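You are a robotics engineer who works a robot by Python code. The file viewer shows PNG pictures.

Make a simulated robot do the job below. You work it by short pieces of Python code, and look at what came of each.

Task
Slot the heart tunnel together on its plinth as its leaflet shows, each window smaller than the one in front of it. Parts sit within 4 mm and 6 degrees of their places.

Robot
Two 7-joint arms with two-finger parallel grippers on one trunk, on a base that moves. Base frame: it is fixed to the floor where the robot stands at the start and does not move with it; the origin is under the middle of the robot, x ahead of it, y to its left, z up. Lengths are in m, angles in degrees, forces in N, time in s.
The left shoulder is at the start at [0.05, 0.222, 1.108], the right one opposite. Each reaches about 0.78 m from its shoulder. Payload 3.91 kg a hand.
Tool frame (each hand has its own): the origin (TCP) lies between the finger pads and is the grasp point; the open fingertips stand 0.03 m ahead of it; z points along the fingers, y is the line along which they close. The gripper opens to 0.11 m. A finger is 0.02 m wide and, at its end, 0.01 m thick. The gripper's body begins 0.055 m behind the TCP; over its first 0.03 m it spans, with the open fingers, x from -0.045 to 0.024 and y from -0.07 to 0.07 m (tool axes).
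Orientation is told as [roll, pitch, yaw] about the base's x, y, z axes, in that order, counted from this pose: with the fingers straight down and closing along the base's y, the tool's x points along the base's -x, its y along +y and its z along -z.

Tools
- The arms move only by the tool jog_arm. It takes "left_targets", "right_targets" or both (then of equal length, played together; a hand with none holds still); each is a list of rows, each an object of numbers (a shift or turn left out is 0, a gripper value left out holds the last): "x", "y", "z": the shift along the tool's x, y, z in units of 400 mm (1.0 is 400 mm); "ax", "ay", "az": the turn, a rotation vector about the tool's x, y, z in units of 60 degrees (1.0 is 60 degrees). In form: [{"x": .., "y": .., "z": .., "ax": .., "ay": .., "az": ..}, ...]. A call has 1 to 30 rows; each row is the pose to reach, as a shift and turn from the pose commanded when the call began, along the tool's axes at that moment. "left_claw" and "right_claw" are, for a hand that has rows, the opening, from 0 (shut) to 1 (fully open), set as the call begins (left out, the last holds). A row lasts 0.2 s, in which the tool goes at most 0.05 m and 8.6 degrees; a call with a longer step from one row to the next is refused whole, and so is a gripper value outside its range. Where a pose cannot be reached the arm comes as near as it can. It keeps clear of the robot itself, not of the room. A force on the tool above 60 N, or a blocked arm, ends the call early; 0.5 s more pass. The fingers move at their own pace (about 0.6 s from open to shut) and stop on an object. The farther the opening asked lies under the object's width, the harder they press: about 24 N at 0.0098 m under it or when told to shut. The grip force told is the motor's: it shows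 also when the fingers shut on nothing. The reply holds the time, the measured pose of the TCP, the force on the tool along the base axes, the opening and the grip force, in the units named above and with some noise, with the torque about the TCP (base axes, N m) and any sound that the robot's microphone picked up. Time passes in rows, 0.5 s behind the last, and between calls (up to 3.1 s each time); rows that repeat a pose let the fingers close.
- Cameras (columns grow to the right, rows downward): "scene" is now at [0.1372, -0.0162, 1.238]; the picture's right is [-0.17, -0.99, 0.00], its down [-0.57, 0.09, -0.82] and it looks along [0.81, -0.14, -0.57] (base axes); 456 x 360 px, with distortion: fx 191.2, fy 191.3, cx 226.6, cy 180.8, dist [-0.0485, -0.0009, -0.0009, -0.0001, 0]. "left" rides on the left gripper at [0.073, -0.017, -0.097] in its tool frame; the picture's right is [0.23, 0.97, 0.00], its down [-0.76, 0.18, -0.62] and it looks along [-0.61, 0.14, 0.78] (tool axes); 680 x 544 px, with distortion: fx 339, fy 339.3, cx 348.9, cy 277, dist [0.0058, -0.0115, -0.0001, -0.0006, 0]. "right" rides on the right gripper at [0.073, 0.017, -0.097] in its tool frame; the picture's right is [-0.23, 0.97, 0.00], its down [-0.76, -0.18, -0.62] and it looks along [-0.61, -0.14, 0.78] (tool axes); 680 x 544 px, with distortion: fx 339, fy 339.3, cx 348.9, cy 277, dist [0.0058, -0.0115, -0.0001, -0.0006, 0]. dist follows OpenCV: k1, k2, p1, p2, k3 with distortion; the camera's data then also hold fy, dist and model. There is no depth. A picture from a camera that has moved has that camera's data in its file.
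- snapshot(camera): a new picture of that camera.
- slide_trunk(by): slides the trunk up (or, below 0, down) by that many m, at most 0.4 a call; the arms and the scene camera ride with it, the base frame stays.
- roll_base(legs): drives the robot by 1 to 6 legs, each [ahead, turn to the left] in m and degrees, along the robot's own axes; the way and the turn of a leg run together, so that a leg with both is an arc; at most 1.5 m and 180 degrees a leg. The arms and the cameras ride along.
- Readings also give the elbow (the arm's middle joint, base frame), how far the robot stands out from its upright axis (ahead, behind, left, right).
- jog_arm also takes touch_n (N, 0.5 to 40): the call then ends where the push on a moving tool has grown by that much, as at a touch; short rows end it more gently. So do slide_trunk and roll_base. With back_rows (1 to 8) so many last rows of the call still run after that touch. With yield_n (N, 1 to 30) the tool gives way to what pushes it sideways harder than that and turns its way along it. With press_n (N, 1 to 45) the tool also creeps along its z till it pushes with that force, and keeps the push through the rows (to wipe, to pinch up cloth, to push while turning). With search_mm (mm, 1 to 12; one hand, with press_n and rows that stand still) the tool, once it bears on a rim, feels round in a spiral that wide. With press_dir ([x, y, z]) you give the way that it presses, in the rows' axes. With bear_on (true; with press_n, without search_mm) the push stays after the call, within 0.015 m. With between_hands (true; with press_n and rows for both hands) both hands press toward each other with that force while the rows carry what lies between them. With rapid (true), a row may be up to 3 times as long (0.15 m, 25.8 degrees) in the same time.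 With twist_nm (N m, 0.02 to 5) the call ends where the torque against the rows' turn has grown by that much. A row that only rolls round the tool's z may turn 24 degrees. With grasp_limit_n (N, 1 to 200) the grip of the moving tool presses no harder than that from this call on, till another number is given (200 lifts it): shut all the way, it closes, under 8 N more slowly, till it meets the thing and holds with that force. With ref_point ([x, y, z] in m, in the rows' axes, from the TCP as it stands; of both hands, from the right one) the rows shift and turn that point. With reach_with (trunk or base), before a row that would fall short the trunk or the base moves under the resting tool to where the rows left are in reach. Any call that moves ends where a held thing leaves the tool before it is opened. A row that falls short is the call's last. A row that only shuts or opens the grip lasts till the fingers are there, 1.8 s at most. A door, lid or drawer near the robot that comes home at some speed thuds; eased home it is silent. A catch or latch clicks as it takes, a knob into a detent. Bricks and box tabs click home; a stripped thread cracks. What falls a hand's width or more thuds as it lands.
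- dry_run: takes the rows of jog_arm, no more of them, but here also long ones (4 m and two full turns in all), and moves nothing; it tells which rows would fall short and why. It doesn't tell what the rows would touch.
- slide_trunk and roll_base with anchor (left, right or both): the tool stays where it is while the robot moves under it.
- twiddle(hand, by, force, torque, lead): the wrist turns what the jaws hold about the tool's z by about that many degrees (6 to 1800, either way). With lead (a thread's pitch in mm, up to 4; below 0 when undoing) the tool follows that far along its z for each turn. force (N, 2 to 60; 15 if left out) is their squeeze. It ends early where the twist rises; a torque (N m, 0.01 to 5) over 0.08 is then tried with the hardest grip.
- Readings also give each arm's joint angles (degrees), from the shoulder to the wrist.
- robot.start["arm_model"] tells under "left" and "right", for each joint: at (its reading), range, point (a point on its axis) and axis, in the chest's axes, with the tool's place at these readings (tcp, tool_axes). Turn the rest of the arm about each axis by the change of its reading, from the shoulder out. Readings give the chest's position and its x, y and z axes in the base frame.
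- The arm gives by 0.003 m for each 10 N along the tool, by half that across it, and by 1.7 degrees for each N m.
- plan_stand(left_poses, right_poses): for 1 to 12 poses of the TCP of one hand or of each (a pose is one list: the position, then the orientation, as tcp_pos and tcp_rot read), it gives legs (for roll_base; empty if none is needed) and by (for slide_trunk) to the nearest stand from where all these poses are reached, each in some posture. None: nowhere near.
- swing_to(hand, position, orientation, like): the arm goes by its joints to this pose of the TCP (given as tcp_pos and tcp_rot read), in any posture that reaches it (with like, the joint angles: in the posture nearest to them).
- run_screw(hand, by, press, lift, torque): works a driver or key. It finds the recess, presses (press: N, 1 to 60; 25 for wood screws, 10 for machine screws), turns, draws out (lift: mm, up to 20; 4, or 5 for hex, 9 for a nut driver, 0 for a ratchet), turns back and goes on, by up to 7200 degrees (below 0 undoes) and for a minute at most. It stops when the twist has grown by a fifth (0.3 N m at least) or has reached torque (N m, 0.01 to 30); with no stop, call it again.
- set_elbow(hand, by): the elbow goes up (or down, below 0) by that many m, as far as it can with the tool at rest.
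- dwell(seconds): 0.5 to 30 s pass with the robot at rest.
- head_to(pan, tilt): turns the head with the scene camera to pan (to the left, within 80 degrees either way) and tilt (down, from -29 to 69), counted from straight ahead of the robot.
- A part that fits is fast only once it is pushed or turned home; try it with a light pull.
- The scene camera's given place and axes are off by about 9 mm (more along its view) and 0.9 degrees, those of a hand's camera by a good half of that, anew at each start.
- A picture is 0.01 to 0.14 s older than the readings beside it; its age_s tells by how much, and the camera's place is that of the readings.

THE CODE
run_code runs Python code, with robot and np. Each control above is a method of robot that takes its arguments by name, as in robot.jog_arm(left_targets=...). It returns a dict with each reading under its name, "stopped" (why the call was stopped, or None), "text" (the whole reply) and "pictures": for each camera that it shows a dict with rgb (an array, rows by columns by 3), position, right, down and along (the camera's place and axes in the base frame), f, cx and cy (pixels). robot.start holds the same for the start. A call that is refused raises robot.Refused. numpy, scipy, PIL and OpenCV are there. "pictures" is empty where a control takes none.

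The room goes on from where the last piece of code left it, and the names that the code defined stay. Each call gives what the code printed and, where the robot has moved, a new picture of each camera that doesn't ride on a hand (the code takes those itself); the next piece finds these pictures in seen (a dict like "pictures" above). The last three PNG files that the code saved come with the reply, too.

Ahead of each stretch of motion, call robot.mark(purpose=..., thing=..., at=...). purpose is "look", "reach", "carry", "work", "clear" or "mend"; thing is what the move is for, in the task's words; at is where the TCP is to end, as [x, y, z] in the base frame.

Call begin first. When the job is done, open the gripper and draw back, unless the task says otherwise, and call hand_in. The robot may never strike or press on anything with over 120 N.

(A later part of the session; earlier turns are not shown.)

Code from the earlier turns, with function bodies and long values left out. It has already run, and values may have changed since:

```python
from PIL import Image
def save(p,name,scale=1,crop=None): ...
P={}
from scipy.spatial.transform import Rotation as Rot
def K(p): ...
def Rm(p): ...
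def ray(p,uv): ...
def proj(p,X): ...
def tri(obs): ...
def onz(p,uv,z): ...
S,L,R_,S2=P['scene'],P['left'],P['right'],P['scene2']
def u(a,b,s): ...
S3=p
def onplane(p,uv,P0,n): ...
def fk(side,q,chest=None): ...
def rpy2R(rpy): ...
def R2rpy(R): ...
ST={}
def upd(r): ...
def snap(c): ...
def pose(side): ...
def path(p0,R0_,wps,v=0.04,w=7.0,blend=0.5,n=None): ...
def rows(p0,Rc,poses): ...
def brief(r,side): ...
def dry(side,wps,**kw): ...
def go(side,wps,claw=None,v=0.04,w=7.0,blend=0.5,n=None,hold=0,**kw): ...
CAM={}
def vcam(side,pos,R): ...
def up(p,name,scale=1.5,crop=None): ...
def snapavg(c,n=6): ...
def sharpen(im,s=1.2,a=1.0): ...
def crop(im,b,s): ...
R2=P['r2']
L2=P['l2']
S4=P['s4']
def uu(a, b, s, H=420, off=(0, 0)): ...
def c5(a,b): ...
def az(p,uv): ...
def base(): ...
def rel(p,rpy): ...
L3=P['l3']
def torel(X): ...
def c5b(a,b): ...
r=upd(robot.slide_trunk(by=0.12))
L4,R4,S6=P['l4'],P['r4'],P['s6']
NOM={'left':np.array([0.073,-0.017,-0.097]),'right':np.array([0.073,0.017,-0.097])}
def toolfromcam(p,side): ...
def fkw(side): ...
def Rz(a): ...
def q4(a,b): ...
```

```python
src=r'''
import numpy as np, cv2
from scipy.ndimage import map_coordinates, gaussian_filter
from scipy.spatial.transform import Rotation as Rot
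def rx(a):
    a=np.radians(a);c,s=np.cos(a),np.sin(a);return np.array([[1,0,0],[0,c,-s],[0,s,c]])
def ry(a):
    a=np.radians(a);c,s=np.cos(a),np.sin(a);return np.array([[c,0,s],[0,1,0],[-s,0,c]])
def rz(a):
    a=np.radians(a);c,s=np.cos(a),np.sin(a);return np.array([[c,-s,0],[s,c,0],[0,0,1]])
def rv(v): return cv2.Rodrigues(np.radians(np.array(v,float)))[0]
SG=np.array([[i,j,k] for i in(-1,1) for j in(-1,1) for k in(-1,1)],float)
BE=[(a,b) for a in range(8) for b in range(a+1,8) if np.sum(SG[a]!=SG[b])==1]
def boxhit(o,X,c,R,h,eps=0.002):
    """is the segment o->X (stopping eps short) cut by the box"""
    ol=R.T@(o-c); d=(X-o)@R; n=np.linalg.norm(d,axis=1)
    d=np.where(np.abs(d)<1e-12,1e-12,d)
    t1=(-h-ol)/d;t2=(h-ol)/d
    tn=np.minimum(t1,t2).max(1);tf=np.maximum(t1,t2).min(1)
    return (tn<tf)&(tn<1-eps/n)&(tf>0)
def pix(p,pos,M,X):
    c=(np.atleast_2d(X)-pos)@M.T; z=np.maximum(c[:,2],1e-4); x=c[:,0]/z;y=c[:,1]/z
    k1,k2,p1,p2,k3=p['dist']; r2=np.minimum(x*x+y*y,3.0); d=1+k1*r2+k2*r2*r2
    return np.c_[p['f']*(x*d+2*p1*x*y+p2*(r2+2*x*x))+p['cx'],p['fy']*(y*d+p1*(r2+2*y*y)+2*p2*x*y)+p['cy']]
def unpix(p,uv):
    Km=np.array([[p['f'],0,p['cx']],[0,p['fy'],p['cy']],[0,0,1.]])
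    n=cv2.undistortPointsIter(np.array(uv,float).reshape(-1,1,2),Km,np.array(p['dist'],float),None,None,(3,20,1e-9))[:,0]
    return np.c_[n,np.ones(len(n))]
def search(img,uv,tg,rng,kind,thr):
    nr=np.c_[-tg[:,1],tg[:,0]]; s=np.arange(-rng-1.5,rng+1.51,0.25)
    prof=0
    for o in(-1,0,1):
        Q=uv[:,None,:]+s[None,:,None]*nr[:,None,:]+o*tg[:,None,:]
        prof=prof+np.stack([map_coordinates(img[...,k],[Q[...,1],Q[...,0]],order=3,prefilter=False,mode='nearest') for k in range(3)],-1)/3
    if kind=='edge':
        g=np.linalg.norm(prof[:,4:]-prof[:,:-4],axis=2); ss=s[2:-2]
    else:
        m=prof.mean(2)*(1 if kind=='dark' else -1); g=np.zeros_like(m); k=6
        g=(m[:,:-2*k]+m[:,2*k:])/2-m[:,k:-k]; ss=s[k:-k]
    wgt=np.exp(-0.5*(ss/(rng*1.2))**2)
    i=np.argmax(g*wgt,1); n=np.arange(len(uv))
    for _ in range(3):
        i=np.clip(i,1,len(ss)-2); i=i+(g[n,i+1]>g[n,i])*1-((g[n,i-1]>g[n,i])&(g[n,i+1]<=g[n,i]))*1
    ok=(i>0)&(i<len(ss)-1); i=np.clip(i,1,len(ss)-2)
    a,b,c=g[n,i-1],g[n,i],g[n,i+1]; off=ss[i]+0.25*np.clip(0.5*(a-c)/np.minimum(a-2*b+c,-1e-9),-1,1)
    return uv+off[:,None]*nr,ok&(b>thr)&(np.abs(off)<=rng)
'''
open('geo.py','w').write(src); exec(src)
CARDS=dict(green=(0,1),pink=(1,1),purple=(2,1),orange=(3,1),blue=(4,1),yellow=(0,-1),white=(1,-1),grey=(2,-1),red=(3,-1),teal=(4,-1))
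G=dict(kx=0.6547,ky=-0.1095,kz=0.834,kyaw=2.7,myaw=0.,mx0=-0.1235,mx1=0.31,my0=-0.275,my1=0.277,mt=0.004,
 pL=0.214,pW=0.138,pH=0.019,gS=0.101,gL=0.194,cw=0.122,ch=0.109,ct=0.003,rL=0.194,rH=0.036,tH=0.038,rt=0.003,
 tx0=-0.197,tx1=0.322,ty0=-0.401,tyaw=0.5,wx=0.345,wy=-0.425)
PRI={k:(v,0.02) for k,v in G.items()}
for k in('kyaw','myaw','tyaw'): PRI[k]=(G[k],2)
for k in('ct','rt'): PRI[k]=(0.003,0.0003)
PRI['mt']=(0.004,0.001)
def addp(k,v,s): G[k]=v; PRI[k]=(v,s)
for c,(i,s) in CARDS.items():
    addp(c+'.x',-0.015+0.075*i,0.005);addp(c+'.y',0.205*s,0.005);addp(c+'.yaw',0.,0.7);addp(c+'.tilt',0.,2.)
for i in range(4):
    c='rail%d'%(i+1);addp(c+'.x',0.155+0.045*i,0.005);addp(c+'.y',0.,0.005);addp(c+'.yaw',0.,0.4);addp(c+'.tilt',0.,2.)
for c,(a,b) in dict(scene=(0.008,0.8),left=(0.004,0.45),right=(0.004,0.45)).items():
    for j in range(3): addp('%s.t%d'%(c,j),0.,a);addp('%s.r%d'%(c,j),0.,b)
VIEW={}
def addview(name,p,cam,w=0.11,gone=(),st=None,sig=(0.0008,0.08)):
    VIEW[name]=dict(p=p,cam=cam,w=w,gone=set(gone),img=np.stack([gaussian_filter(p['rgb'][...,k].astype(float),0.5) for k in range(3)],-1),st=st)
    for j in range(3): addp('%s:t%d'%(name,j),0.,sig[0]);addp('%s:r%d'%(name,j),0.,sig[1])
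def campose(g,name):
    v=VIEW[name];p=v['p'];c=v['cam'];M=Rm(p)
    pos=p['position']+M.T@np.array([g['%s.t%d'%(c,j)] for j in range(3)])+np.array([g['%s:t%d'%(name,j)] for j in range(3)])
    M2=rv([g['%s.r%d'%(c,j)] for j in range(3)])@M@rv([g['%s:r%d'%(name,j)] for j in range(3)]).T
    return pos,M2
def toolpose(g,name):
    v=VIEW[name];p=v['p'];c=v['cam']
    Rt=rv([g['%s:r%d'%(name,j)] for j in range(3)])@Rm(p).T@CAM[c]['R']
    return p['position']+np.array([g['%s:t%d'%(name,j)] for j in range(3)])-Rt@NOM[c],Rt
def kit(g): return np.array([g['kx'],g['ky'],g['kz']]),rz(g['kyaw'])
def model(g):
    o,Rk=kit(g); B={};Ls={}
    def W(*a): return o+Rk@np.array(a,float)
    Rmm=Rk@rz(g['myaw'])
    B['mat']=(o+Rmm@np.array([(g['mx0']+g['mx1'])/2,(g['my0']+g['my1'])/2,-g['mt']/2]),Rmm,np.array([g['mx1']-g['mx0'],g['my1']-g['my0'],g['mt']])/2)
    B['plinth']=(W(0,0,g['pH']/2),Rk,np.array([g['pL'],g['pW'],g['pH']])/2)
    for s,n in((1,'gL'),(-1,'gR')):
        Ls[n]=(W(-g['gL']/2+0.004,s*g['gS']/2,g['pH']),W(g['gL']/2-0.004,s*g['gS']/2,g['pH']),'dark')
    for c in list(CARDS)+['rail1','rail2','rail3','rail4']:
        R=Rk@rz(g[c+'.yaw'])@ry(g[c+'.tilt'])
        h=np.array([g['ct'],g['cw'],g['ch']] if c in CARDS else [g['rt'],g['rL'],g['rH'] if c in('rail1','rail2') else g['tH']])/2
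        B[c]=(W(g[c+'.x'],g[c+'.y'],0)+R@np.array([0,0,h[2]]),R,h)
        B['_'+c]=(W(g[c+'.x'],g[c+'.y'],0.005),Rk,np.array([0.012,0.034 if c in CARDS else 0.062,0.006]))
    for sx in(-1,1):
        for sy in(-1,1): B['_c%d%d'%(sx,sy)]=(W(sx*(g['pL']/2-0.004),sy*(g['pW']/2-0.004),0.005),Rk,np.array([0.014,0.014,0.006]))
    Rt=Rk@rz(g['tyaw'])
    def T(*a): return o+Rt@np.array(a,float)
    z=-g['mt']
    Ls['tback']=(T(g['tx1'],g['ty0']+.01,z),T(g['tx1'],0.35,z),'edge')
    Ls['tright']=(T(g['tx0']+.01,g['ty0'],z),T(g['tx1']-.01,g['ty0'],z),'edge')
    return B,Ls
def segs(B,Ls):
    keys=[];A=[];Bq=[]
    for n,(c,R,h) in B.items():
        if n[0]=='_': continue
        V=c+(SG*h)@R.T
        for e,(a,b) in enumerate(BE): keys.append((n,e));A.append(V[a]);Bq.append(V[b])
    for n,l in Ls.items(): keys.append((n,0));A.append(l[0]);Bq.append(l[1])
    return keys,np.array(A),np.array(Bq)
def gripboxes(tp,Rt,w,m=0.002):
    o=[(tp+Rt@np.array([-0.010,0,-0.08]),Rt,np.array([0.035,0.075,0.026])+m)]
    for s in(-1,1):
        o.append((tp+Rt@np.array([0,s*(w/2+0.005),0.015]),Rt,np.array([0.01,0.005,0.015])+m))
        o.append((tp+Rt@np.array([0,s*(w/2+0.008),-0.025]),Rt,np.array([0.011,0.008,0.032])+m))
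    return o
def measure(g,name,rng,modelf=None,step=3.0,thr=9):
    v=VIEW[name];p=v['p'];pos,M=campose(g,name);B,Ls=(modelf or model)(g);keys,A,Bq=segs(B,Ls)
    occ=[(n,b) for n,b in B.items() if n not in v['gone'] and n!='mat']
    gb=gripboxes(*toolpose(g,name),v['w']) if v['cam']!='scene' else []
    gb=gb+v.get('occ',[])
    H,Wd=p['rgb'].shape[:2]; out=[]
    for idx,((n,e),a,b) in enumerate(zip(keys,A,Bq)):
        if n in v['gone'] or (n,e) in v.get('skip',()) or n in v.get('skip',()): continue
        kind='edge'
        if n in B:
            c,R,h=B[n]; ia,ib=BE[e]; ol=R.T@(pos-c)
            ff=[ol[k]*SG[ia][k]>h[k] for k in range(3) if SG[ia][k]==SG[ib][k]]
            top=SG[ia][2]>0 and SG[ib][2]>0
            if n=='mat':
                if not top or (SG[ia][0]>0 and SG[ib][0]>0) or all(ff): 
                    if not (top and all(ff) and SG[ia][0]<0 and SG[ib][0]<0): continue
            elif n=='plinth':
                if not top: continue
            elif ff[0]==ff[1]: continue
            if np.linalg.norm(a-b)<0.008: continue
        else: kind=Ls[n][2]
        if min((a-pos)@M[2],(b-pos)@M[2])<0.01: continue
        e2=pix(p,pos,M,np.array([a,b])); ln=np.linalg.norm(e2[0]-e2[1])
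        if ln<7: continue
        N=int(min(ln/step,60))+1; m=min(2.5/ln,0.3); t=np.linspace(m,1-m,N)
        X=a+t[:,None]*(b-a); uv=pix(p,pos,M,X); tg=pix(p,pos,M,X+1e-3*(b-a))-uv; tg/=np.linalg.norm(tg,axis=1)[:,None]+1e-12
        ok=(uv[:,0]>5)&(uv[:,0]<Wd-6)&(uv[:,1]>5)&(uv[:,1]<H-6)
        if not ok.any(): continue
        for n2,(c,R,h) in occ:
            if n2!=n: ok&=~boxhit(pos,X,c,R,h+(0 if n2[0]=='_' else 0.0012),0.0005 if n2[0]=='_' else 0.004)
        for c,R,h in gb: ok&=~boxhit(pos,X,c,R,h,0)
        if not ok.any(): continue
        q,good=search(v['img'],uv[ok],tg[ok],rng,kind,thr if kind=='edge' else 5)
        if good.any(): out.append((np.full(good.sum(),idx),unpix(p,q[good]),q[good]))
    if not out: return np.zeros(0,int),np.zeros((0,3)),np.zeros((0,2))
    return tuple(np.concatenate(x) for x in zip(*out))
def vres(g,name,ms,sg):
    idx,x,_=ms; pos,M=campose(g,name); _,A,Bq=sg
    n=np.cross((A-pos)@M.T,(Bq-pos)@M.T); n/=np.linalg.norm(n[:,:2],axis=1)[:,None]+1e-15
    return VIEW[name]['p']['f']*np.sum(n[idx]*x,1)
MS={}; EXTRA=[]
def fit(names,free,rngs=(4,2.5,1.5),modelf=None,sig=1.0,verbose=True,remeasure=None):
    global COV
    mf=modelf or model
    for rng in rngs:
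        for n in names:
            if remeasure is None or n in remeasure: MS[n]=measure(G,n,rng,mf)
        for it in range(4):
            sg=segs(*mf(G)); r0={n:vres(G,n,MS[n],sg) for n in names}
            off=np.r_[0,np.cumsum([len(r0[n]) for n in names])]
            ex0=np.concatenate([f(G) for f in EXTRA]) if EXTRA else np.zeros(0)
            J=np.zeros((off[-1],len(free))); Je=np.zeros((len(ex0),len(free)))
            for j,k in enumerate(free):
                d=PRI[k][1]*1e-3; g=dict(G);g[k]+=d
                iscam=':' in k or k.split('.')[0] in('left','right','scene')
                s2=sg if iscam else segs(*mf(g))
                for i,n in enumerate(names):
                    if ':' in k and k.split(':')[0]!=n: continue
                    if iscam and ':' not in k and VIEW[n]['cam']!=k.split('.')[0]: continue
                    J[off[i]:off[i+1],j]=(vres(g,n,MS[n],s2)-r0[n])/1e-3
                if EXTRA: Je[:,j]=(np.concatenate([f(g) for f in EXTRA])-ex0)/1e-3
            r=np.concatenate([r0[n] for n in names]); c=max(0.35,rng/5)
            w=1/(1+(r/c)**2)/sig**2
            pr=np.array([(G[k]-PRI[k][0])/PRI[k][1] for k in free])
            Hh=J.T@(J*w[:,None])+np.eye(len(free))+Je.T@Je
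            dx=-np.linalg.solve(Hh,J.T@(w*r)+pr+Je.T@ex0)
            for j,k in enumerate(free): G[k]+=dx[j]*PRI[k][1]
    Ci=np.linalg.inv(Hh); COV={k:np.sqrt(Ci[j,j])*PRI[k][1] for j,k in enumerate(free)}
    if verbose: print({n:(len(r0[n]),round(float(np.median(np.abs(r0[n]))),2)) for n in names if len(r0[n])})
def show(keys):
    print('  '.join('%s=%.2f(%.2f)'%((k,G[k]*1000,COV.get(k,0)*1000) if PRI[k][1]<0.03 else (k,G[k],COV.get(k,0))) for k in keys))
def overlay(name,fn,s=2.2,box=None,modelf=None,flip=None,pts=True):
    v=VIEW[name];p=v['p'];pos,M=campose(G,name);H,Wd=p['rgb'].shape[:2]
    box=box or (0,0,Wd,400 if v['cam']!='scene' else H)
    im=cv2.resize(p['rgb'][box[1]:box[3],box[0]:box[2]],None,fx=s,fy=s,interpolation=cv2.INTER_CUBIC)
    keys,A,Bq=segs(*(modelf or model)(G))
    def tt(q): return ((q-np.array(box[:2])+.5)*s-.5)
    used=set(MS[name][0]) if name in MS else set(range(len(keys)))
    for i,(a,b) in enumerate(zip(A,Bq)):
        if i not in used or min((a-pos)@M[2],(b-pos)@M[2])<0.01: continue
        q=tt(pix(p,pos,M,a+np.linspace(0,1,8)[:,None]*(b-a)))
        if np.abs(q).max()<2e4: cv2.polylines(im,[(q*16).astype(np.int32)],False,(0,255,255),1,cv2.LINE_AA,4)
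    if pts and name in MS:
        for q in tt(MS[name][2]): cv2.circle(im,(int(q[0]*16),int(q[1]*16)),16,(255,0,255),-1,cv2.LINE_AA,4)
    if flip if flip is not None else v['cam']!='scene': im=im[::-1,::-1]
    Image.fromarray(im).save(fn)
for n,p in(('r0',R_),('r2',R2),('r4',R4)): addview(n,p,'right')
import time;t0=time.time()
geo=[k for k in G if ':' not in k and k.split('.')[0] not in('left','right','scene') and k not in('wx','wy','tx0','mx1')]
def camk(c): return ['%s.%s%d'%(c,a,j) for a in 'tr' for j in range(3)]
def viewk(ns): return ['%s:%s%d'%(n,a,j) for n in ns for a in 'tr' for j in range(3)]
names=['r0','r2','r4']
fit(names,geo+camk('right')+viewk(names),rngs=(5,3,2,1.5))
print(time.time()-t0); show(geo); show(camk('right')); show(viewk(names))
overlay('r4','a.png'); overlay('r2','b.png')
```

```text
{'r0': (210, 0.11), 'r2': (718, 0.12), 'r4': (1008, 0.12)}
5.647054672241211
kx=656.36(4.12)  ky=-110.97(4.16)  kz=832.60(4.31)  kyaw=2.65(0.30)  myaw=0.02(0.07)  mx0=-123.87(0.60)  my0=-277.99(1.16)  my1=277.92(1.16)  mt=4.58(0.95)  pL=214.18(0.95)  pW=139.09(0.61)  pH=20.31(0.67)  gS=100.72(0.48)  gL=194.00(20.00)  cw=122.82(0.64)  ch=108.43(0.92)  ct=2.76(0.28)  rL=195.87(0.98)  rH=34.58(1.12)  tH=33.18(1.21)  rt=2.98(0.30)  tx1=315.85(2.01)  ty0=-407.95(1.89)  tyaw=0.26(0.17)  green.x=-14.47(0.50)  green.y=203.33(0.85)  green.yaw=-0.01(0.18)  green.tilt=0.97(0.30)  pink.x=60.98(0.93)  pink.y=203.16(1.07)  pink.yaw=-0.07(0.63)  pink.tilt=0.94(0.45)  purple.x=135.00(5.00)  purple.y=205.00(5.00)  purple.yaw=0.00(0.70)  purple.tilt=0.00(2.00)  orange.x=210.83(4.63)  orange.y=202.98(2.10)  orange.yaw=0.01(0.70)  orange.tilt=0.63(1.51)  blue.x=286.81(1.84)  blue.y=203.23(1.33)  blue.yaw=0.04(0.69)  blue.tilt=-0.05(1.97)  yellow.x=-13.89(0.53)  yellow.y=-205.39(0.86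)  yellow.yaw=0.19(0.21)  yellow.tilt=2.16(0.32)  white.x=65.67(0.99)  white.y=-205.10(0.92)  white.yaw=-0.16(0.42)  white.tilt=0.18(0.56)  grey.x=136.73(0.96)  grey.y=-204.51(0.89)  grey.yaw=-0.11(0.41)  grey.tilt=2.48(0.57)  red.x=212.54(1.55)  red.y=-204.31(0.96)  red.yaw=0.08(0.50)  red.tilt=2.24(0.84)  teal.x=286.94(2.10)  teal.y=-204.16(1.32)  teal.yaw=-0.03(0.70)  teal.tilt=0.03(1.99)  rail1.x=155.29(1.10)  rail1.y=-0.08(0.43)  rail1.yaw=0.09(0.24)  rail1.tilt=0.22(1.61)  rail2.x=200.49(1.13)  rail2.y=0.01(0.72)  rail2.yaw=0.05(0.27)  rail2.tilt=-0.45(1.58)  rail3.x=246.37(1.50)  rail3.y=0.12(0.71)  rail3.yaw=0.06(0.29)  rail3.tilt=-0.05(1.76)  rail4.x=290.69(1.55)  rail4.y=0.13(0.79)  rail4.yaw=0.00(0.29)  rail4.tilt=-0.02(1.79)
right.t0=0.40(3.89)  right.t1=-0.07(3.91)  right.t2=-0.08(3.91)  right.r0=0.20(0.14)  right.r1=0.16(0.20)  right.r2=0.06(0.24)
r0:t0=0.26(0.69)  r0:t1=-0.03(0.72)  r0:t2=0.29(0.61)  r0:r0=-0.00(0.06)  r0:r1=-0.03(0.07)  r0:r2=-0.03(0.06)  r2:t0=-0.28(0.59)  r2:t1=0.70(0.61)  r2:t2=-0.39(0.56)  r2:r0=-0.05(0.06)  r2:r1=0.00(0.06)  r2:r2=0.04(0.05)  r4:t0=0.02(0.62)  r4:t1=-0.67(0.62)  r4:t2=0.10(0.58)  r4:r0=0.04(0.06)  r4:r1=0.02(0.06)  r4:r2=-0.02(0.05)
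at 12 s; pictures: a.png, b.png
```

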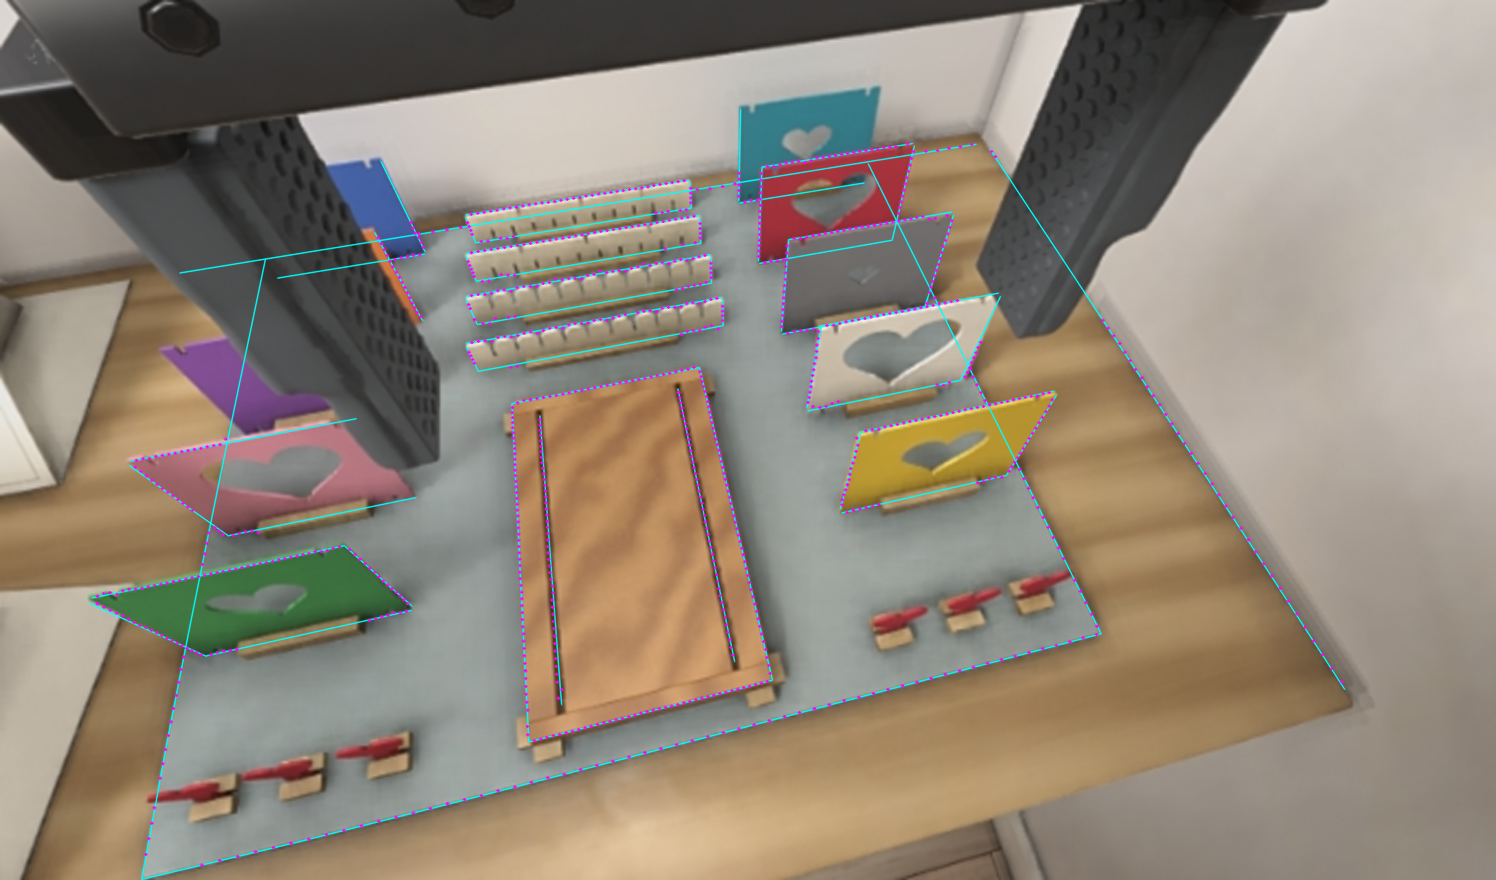

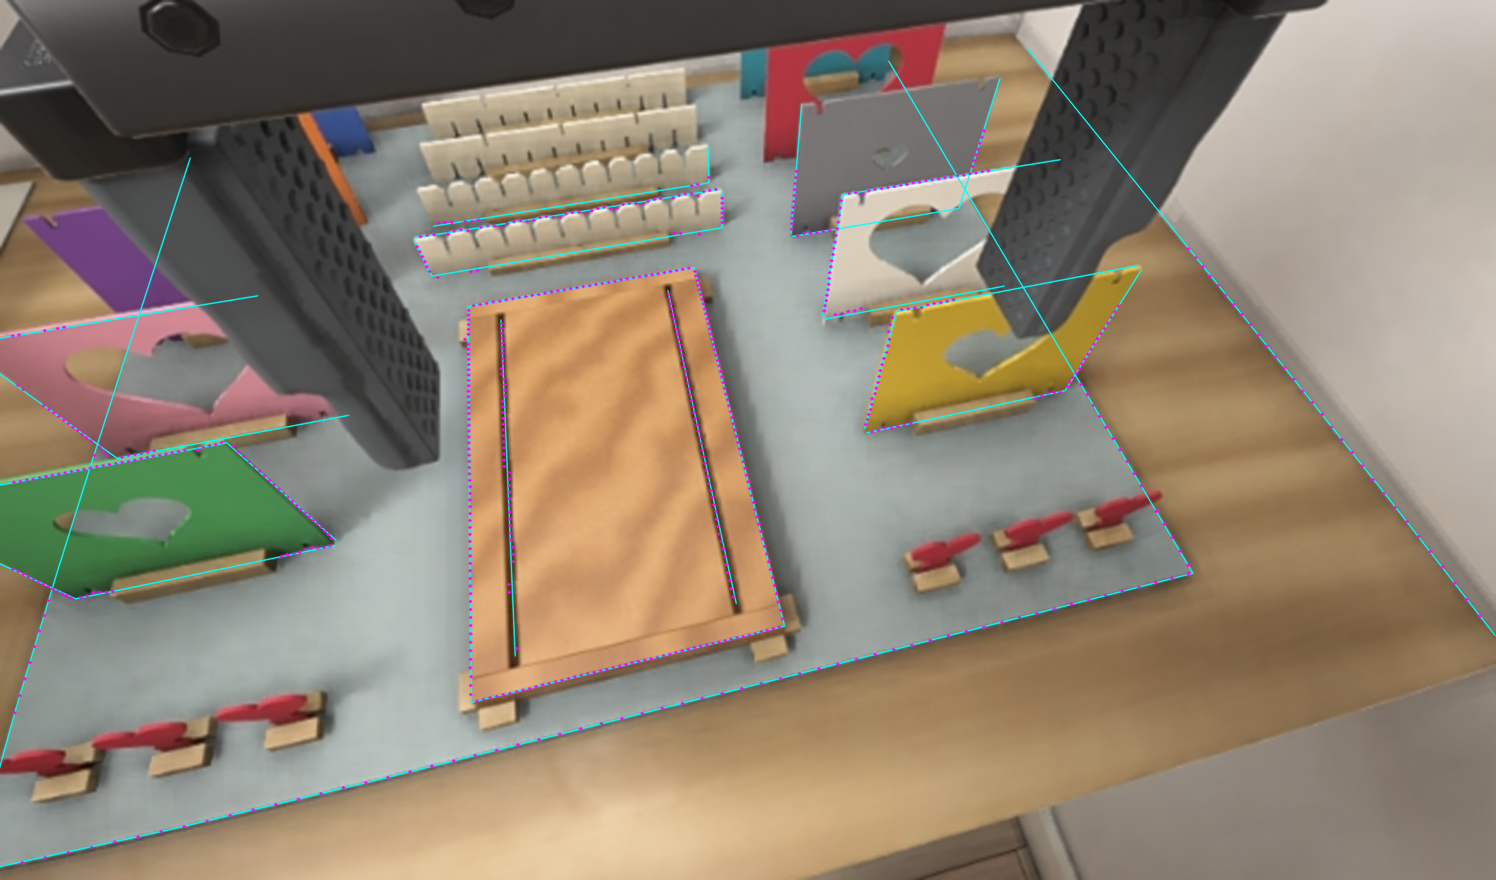

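```python
def gripboxes(tp,Rt,w,m=0.002):
    o=[(tp+Rt@np.array([-0.015,0,-0.075]),Rt,np.array([0.031,0.062,0.020])+m)]
    for s in(-1,1):
        o.append((tp+Rt@np.array([0,s*(w/2+0.005),0.015]),Rt,np.array([0.01,0.005,0.015])+m))
        o.append((tp+Rt@np.array([0,s*(w/2+0.008),-0.025]),Rt,np.array([0.011,0.008,0.032])+m))
    return o
model0=model
def model(g):
    B,Ls=model0(g); o,Rk=kit(g); Rt=Rk@rz(g['tyaw'])
    Ls['corner']=(o+Rt@np.array([g['wx'],g['wy'],0.02]),o+Rt@np.array([g['wx'],g['wy'],0.5]),'dark')
    return B,Ls
G['tx1']=0.330;PRI['tx1']=(0.33,0.02)
for c in CARDS: G[c+'.tilt']=1.5; PRI[c+'.tilt']=(1.5,1.5); G[c+'.y']=0.204*CARDS[c][1]; G[c+'.x']=-0.014+0.075*CARDS[c][0]
PRI['wx']=(0.36,0.029);PRI['wy']=(-0.43,0.029);G['wx']=0.352;G['wy']=-0.428
def handocc(pos,rpy): 
    Rt=rpy2R(rpy); return gripboxes(np.array(pos),Rt,0.11,0.004)+[(np.array(pos)+Rt@np.array([0.02,0,-0.16]),Rt,np.array([0.08,0.075,0.105]))]
h0=handocc([0.381,0.131,1.116],[0,0,0])+handocc([0.36,-0.183,1.121],[0,0,0])
for n,p,oc in(('s0',S,h0),('s2',S2,h0),('s3',S3,h0),('s4',S4,handocc([0.547,-0.158,1.121],[0,0,3.2])),('s6',S6,handocc([0.547,-0.158,1.241],[0,0,3.2]))):
    addview(n,p,'scene'); VIEW[n]['occ']=oc
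for n,p in(('l0',L),('l1',P['l1']),('l2',L2),('l3',L3),('l4',L4)): addview(n,p,'left'); VIEW[n]['skip']={'tback','corner','tright'}
VIEW['l1']['occ']=[(np.array([0.58,0.42,0.96]),np.eye(3),np.array([0.10,0.22,0.13]))]
# first the other cameras' mounts alone
sn=['s0','s2','s3','s4','s6']; ln_=['l0','l1','l2','l3','l4']; rn=['r0','r2','r4']
fit(sn,camk('scene'),rngs=(6,4,2.5,1.5)); show(camk('scene'))
fit(ln_,camk('left'),rngs=(8,5,3,2)); show(camk('left'))
names=rn+sn+ln_
geo=[k for k in G if ':' not in k and k.split('.')[0] not in('left','right','scene') and k not in('tx0','mx1','gL')]
fit(names,geo+camk('right')+camk('left')+camk('scene')+viewk(names),rngs=(3,2,1.5))
show(geo); show(camk('right')+camk('left')+camk('scene'))
overlay('r4','a.png'); overlay('s6','b.png',4,(120,20,456,240)); overlay('l2','c.png')
```

```text
{'s0': (443, 0.33), 's2': (450, 0.41), 's3': (499, 0.37), 's4': (700, 0.28), 's6': (666, 0.24)}
scene.t0=-4.78(0.47)  scene.t1=-2.95(0.42)  scene.t2=-9.96(0.32)  scene.r0=0.12(0.04)  scene.r1=0.28(0.04)  scene.r2=0.34(0.02)
{'l0': (103, 1.07), 'l1': (52, 0.74), 'l2': (104, 0.68), 'l3': (27, 0.27), 'l4': (57, 0.18)}
left.t0=-7.01(1.10)  left.t1=8.25(0.88)  left.t2=6.21(0.81)  left.r0=-0.74(0.12)  left.r1=-0.04(0.13)  left.r2=-0.52(0.06)
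{'r0': (422, 0.14), 'r2': (1007, 0.12), 'r4': (1094, 0.15), 's0': (452, 0.13), 's2': (453, 0.15), 's3': (509, 0.15), 's4': (703, 0.16), 's6': (667, 0.15), 'l0': (224, 0.14), 'l1': (37, 0.12), 'l2': (136, 0.15), 'l3': (46, 0.08), 'l4': (87, 0.08)}
kx=653.91(1.58)  ky=-111.66(2.04)  kz=827.84(1.48)  kyaw=2.55(0.12)  myaw=0.03(0.06)  mx0=-124.80(0.37)  my0=-279.59(0.71)  my1=279.76(0.66)  mt=4.95(0.78)  pL=215.87(0.57)  pW=140.07(0.36)  pH=20.42(0.35)  gS=101.79(0.31)  cw=123.47(0.34)  ch=110.02(0.43)  ct=2.70(0.24)  rL=196.21(0.61)  rH=36.71(0.62)  tH=35.59(0.77)  rt=2.98(0.29)  tx1=335.25(1.65)  ty0=-410.10(1.30)  tyaw=0.41(0.12)  wx=352.01(9.06)  wy=-429.05(7.04)  green.x=-14.43(0.36)  green.y=204.80(0.49)  green.yaw=-0.04(0.15)  green.tilt=0.60(0.21)  pink.x=60.96(0.57)  pink.y=205.37(0.63)  pink.yaw=0.28(0.36)  pink.tilt=2.48(0.34)  purple.x=136.05(1.07)  purple.y=204.48(0.58)  purple.yaw=-0.22(0.42)  purple.tilt=1.76(0.61)  orange.x=212.57(0.78)  orange.y=204.86(0.57)  orange.yaw=0.23(0.44)  orange.tilt=1.97(0.33)  blue.x=289.08(0.88)  blue.y=205.04(0.60)  blue.yaw=0.18(0.29)  blue.tilt=1.11(0.36)  yellow.x=-14.36(0.40)  yellow.y=-206.25(0.51)  yellow.yaw=0.19(0.17)  yellow.tilt=2.05(0.23)  white.x=62.06(0.82)  white.y=-205.41(0.54)  white.yaw=-0.39(0.32)  white.tilt=1.82(0.45)  grey.x=137.20(0.73)  grey.y=-205.47(0.54)  grey.yaw=-0.31(0.30)  grey.tilt=2.36(0.41)  red.x=213.38(1.00)  red.y=-205.33(0.58)  red.yaw=0.00(0.39)  red.tilt=1.97(0.55)  teal.x=288.88(1.34)  teal.y=-205.06(0.65)  teal.yaw=0.15(0.47)  teal.tilt=1.25(0.68)  rail1.x=154.37(0.73)  rail1.y=-0.10(0.36)  rail1.yaw=0.09(0.21)  rail1.tilt=0.74(1.26)  rail2.x=200.84(0.91)  rail2.y=-0.16(0.44)  rail2.yaw=0.12(0.23)  rail2.tilt=-1.39(1.36)  rail3.x=246.19(1.09)  rail3.y=-0.03(0.46)  rail3.yaw=0.01(0.23)  rail3.tilt=0.35(1.60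)  rail4.x=286.56(1.61)  rail4.y=0.09(0.57)  rail4.yaw=-0.04(0.29)  rail4.tilt=-0.40(1.92)
right.t0=-1.62(1.92)  right.t1=-4.52(1.62)  right.t2=-0.92(1.24)  right.r0=0.21(0.09)  right.r1=0.14(0.10)  right.r2=-0.04(0.10)  left.t0=-6.64(2.07)  left.t1=-0.09(1.81)  left.t2=8.42(1.46)  left.r0=-0.27(0.17)  left.r1=-0.11(0.15)  left.r2=-0.38(0.11)  scene.t0=-5.45(1.86)  scene.t1=1.72(1.43)  scene.t2=-11.30(1.18)  scene.r0=0.16(0.07)  scene.r1=0.25(0.09)  scene.r2=0.33(0.09)
at 12 s; pictures: a.png, b.png, c.png
```

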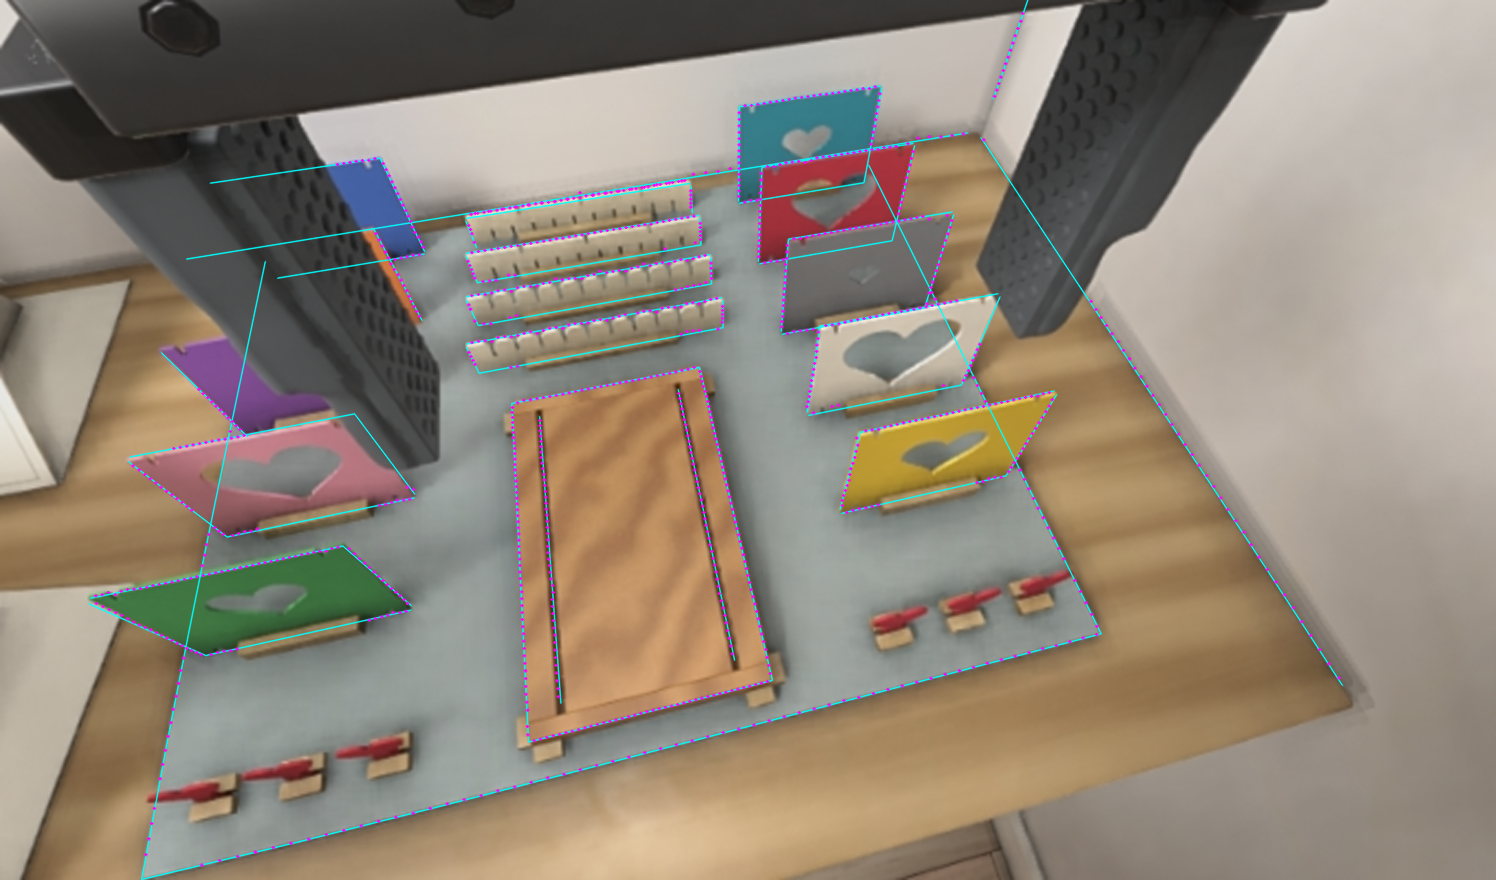

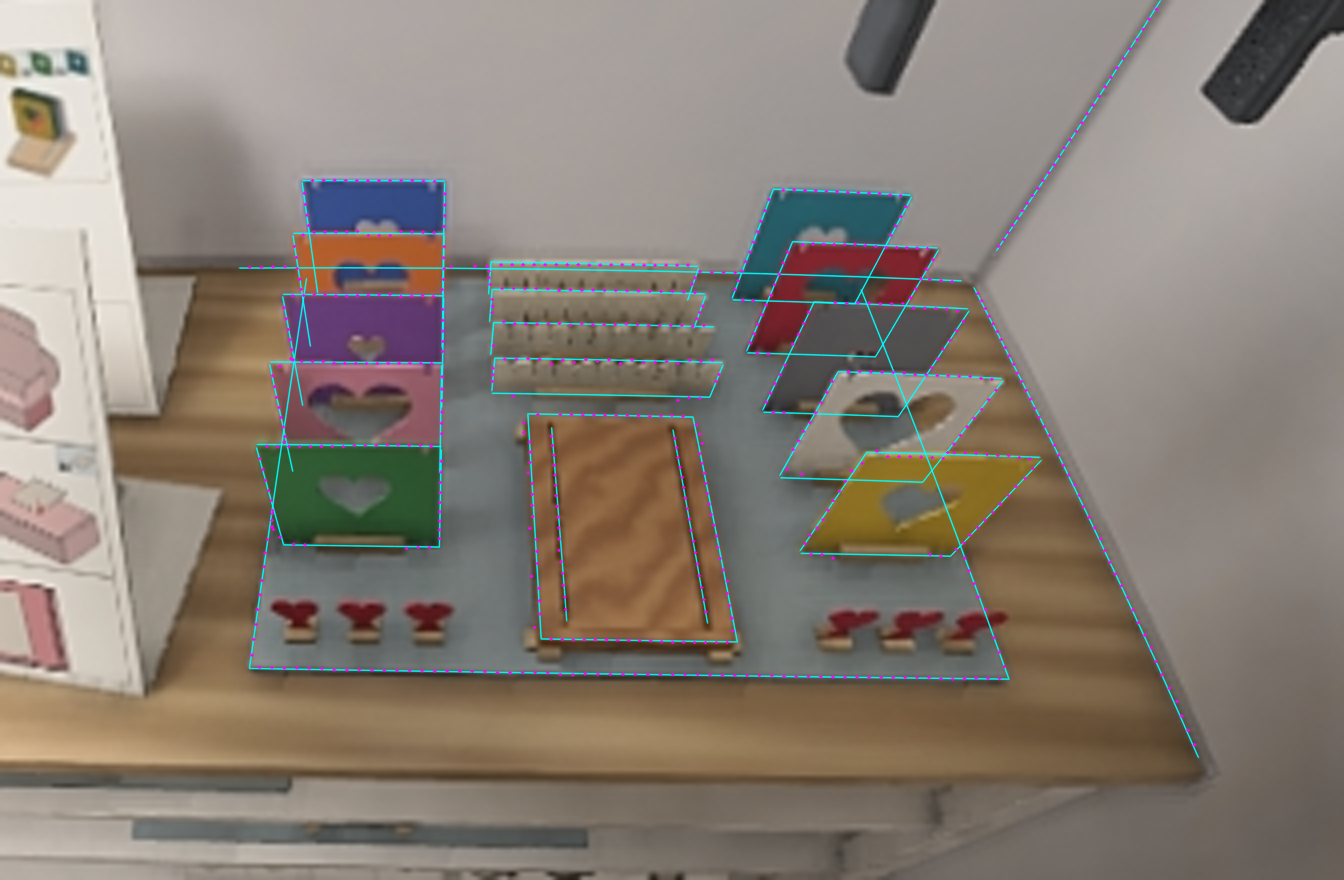

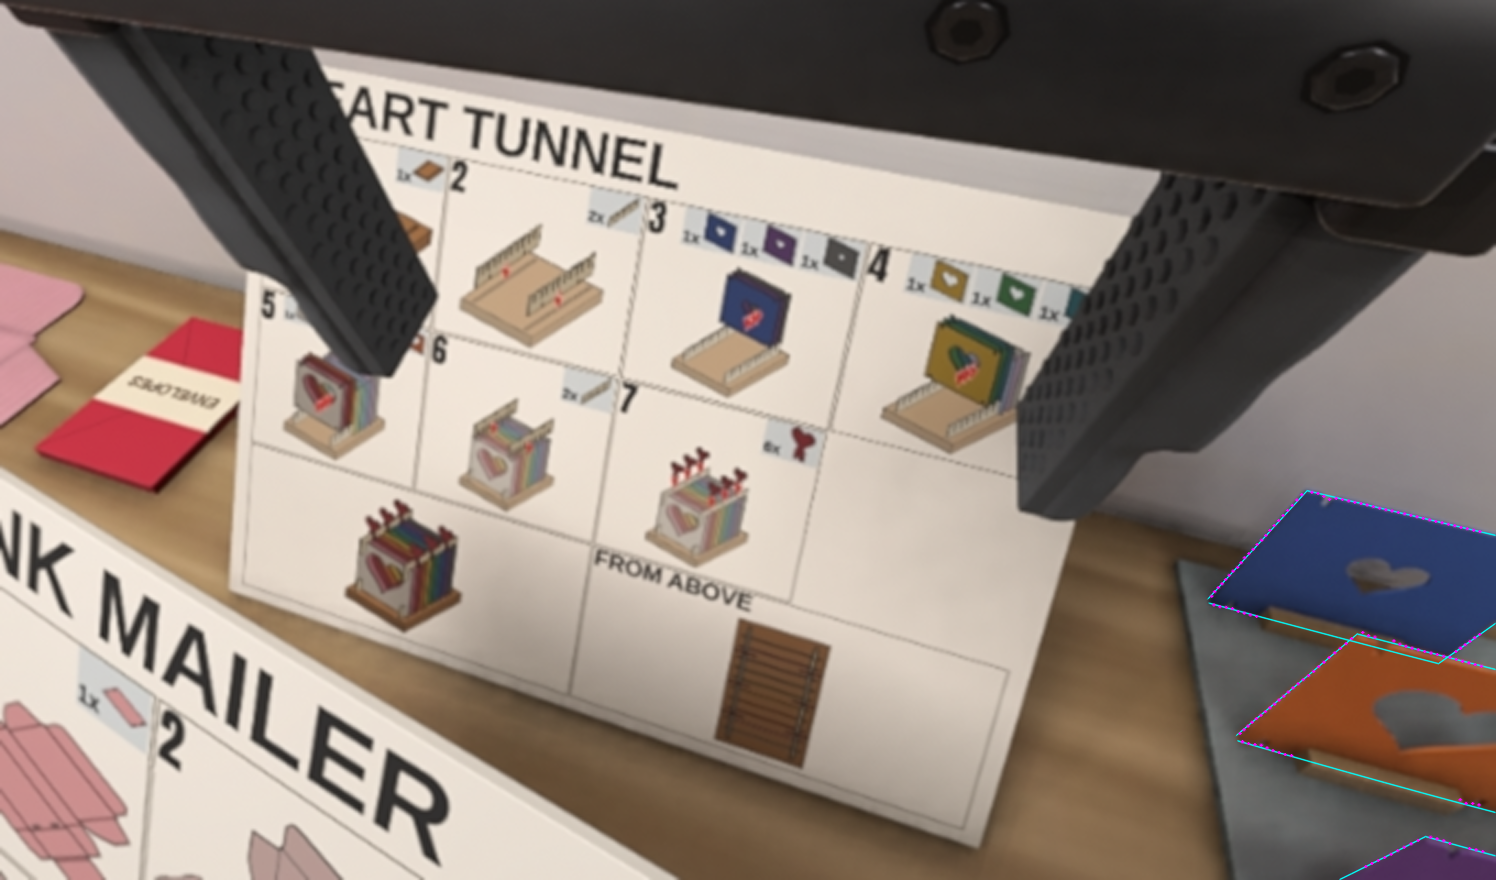

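```python
def mount(side,g=None):
    g=g or G
    M=CAM[side]['R']; return NOM[side]+M.T@np.array([g['%s.t%d'%(side,j)] for j in range(3)]), rv([g['%s.r%d'%(side,j)] for j in range(3)])@M
def toolpt(side,uv,ax,val):
    o,M=mount(side); d=M.T@unpix(L if side=='left' else R_,[uv])[0]; return o+d*(val-o[ax])/d[ax]
for s_ in('left','right'): print(s_,mount(s_)[0])
print('R rail corner',toolpt('right',q4(120,135),2,-0.055),toolpt('right',q4(1245,2),2,-0.055),toolpt('right',u(937,508,1.5),2,-0.055),toolpt('right',u(107,623,1.5),2,-0.055))
print('L rail corner',toolpt('left',u(50,461,1.5),2,-0.055),toolpt('left',u(1003,592,1.5),2,-0.055))
print('R tips',toolpt('right',q4(438,455),1,0.055),toolpt('right',q4(440,370),1,0.055),toolpt('right',q4(1016,332),1,-0.055),toolpt('right',q4(978,265),1,-0.055))
print('L tips',toolpt('left',q4(1020,505),1,-0.055),toolpt('left',q4(1019,408),1,-0.055),toolpt('left',q4(392,376),1,0.055),toolpt('left',q4(436,296),1,0.055))
def gam(im,g=0.6): return (255*(im/255.)**g).astype(np.uint8)
a=gam(R4['rgb']); b=gam(L4['rgb'])
Image.fromarray(np.hstack([crop(a,(60,230,260,430),4),crop(a,(460,170,660,370),4)])).save('a.png')
Image.fromarray(np.hstack([crop(b,(40,140,240,340),4),crop(b,(465,210,665,410),4)])).save('b.png')
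```

```text
left [ 0.0665 -0.0223 -0.0904]
right [ 0.0774  0.0164 -0.0949]
R rail corner [ 0.0215  0.0533 -0.055 ] [ 0.0252 -0.0476 -0.055 ] [ 0.0213  0.0533 -0.055 ] [ 0.0213 -0.0616 -0.055 ]
L rail corner [ 0.0241 -0.0588 -0.055 ] [ 0.0252  0.048  -0.055 ]
R tips [0.0057 0.055  0.0363] [-0.0139  0.055   0.0372] [ 0.013  -0.055   0.0218] [-0.0036 -0.055   0.0216]
L tips [ 0.0173 -0.055   0.0173] [ 0.0013 -0.055   0.017 ] [0.0113 0.055  0.0318] [-0.0072  0.055   0.0311]
at 12 s; pictures: a.png, b.png
```

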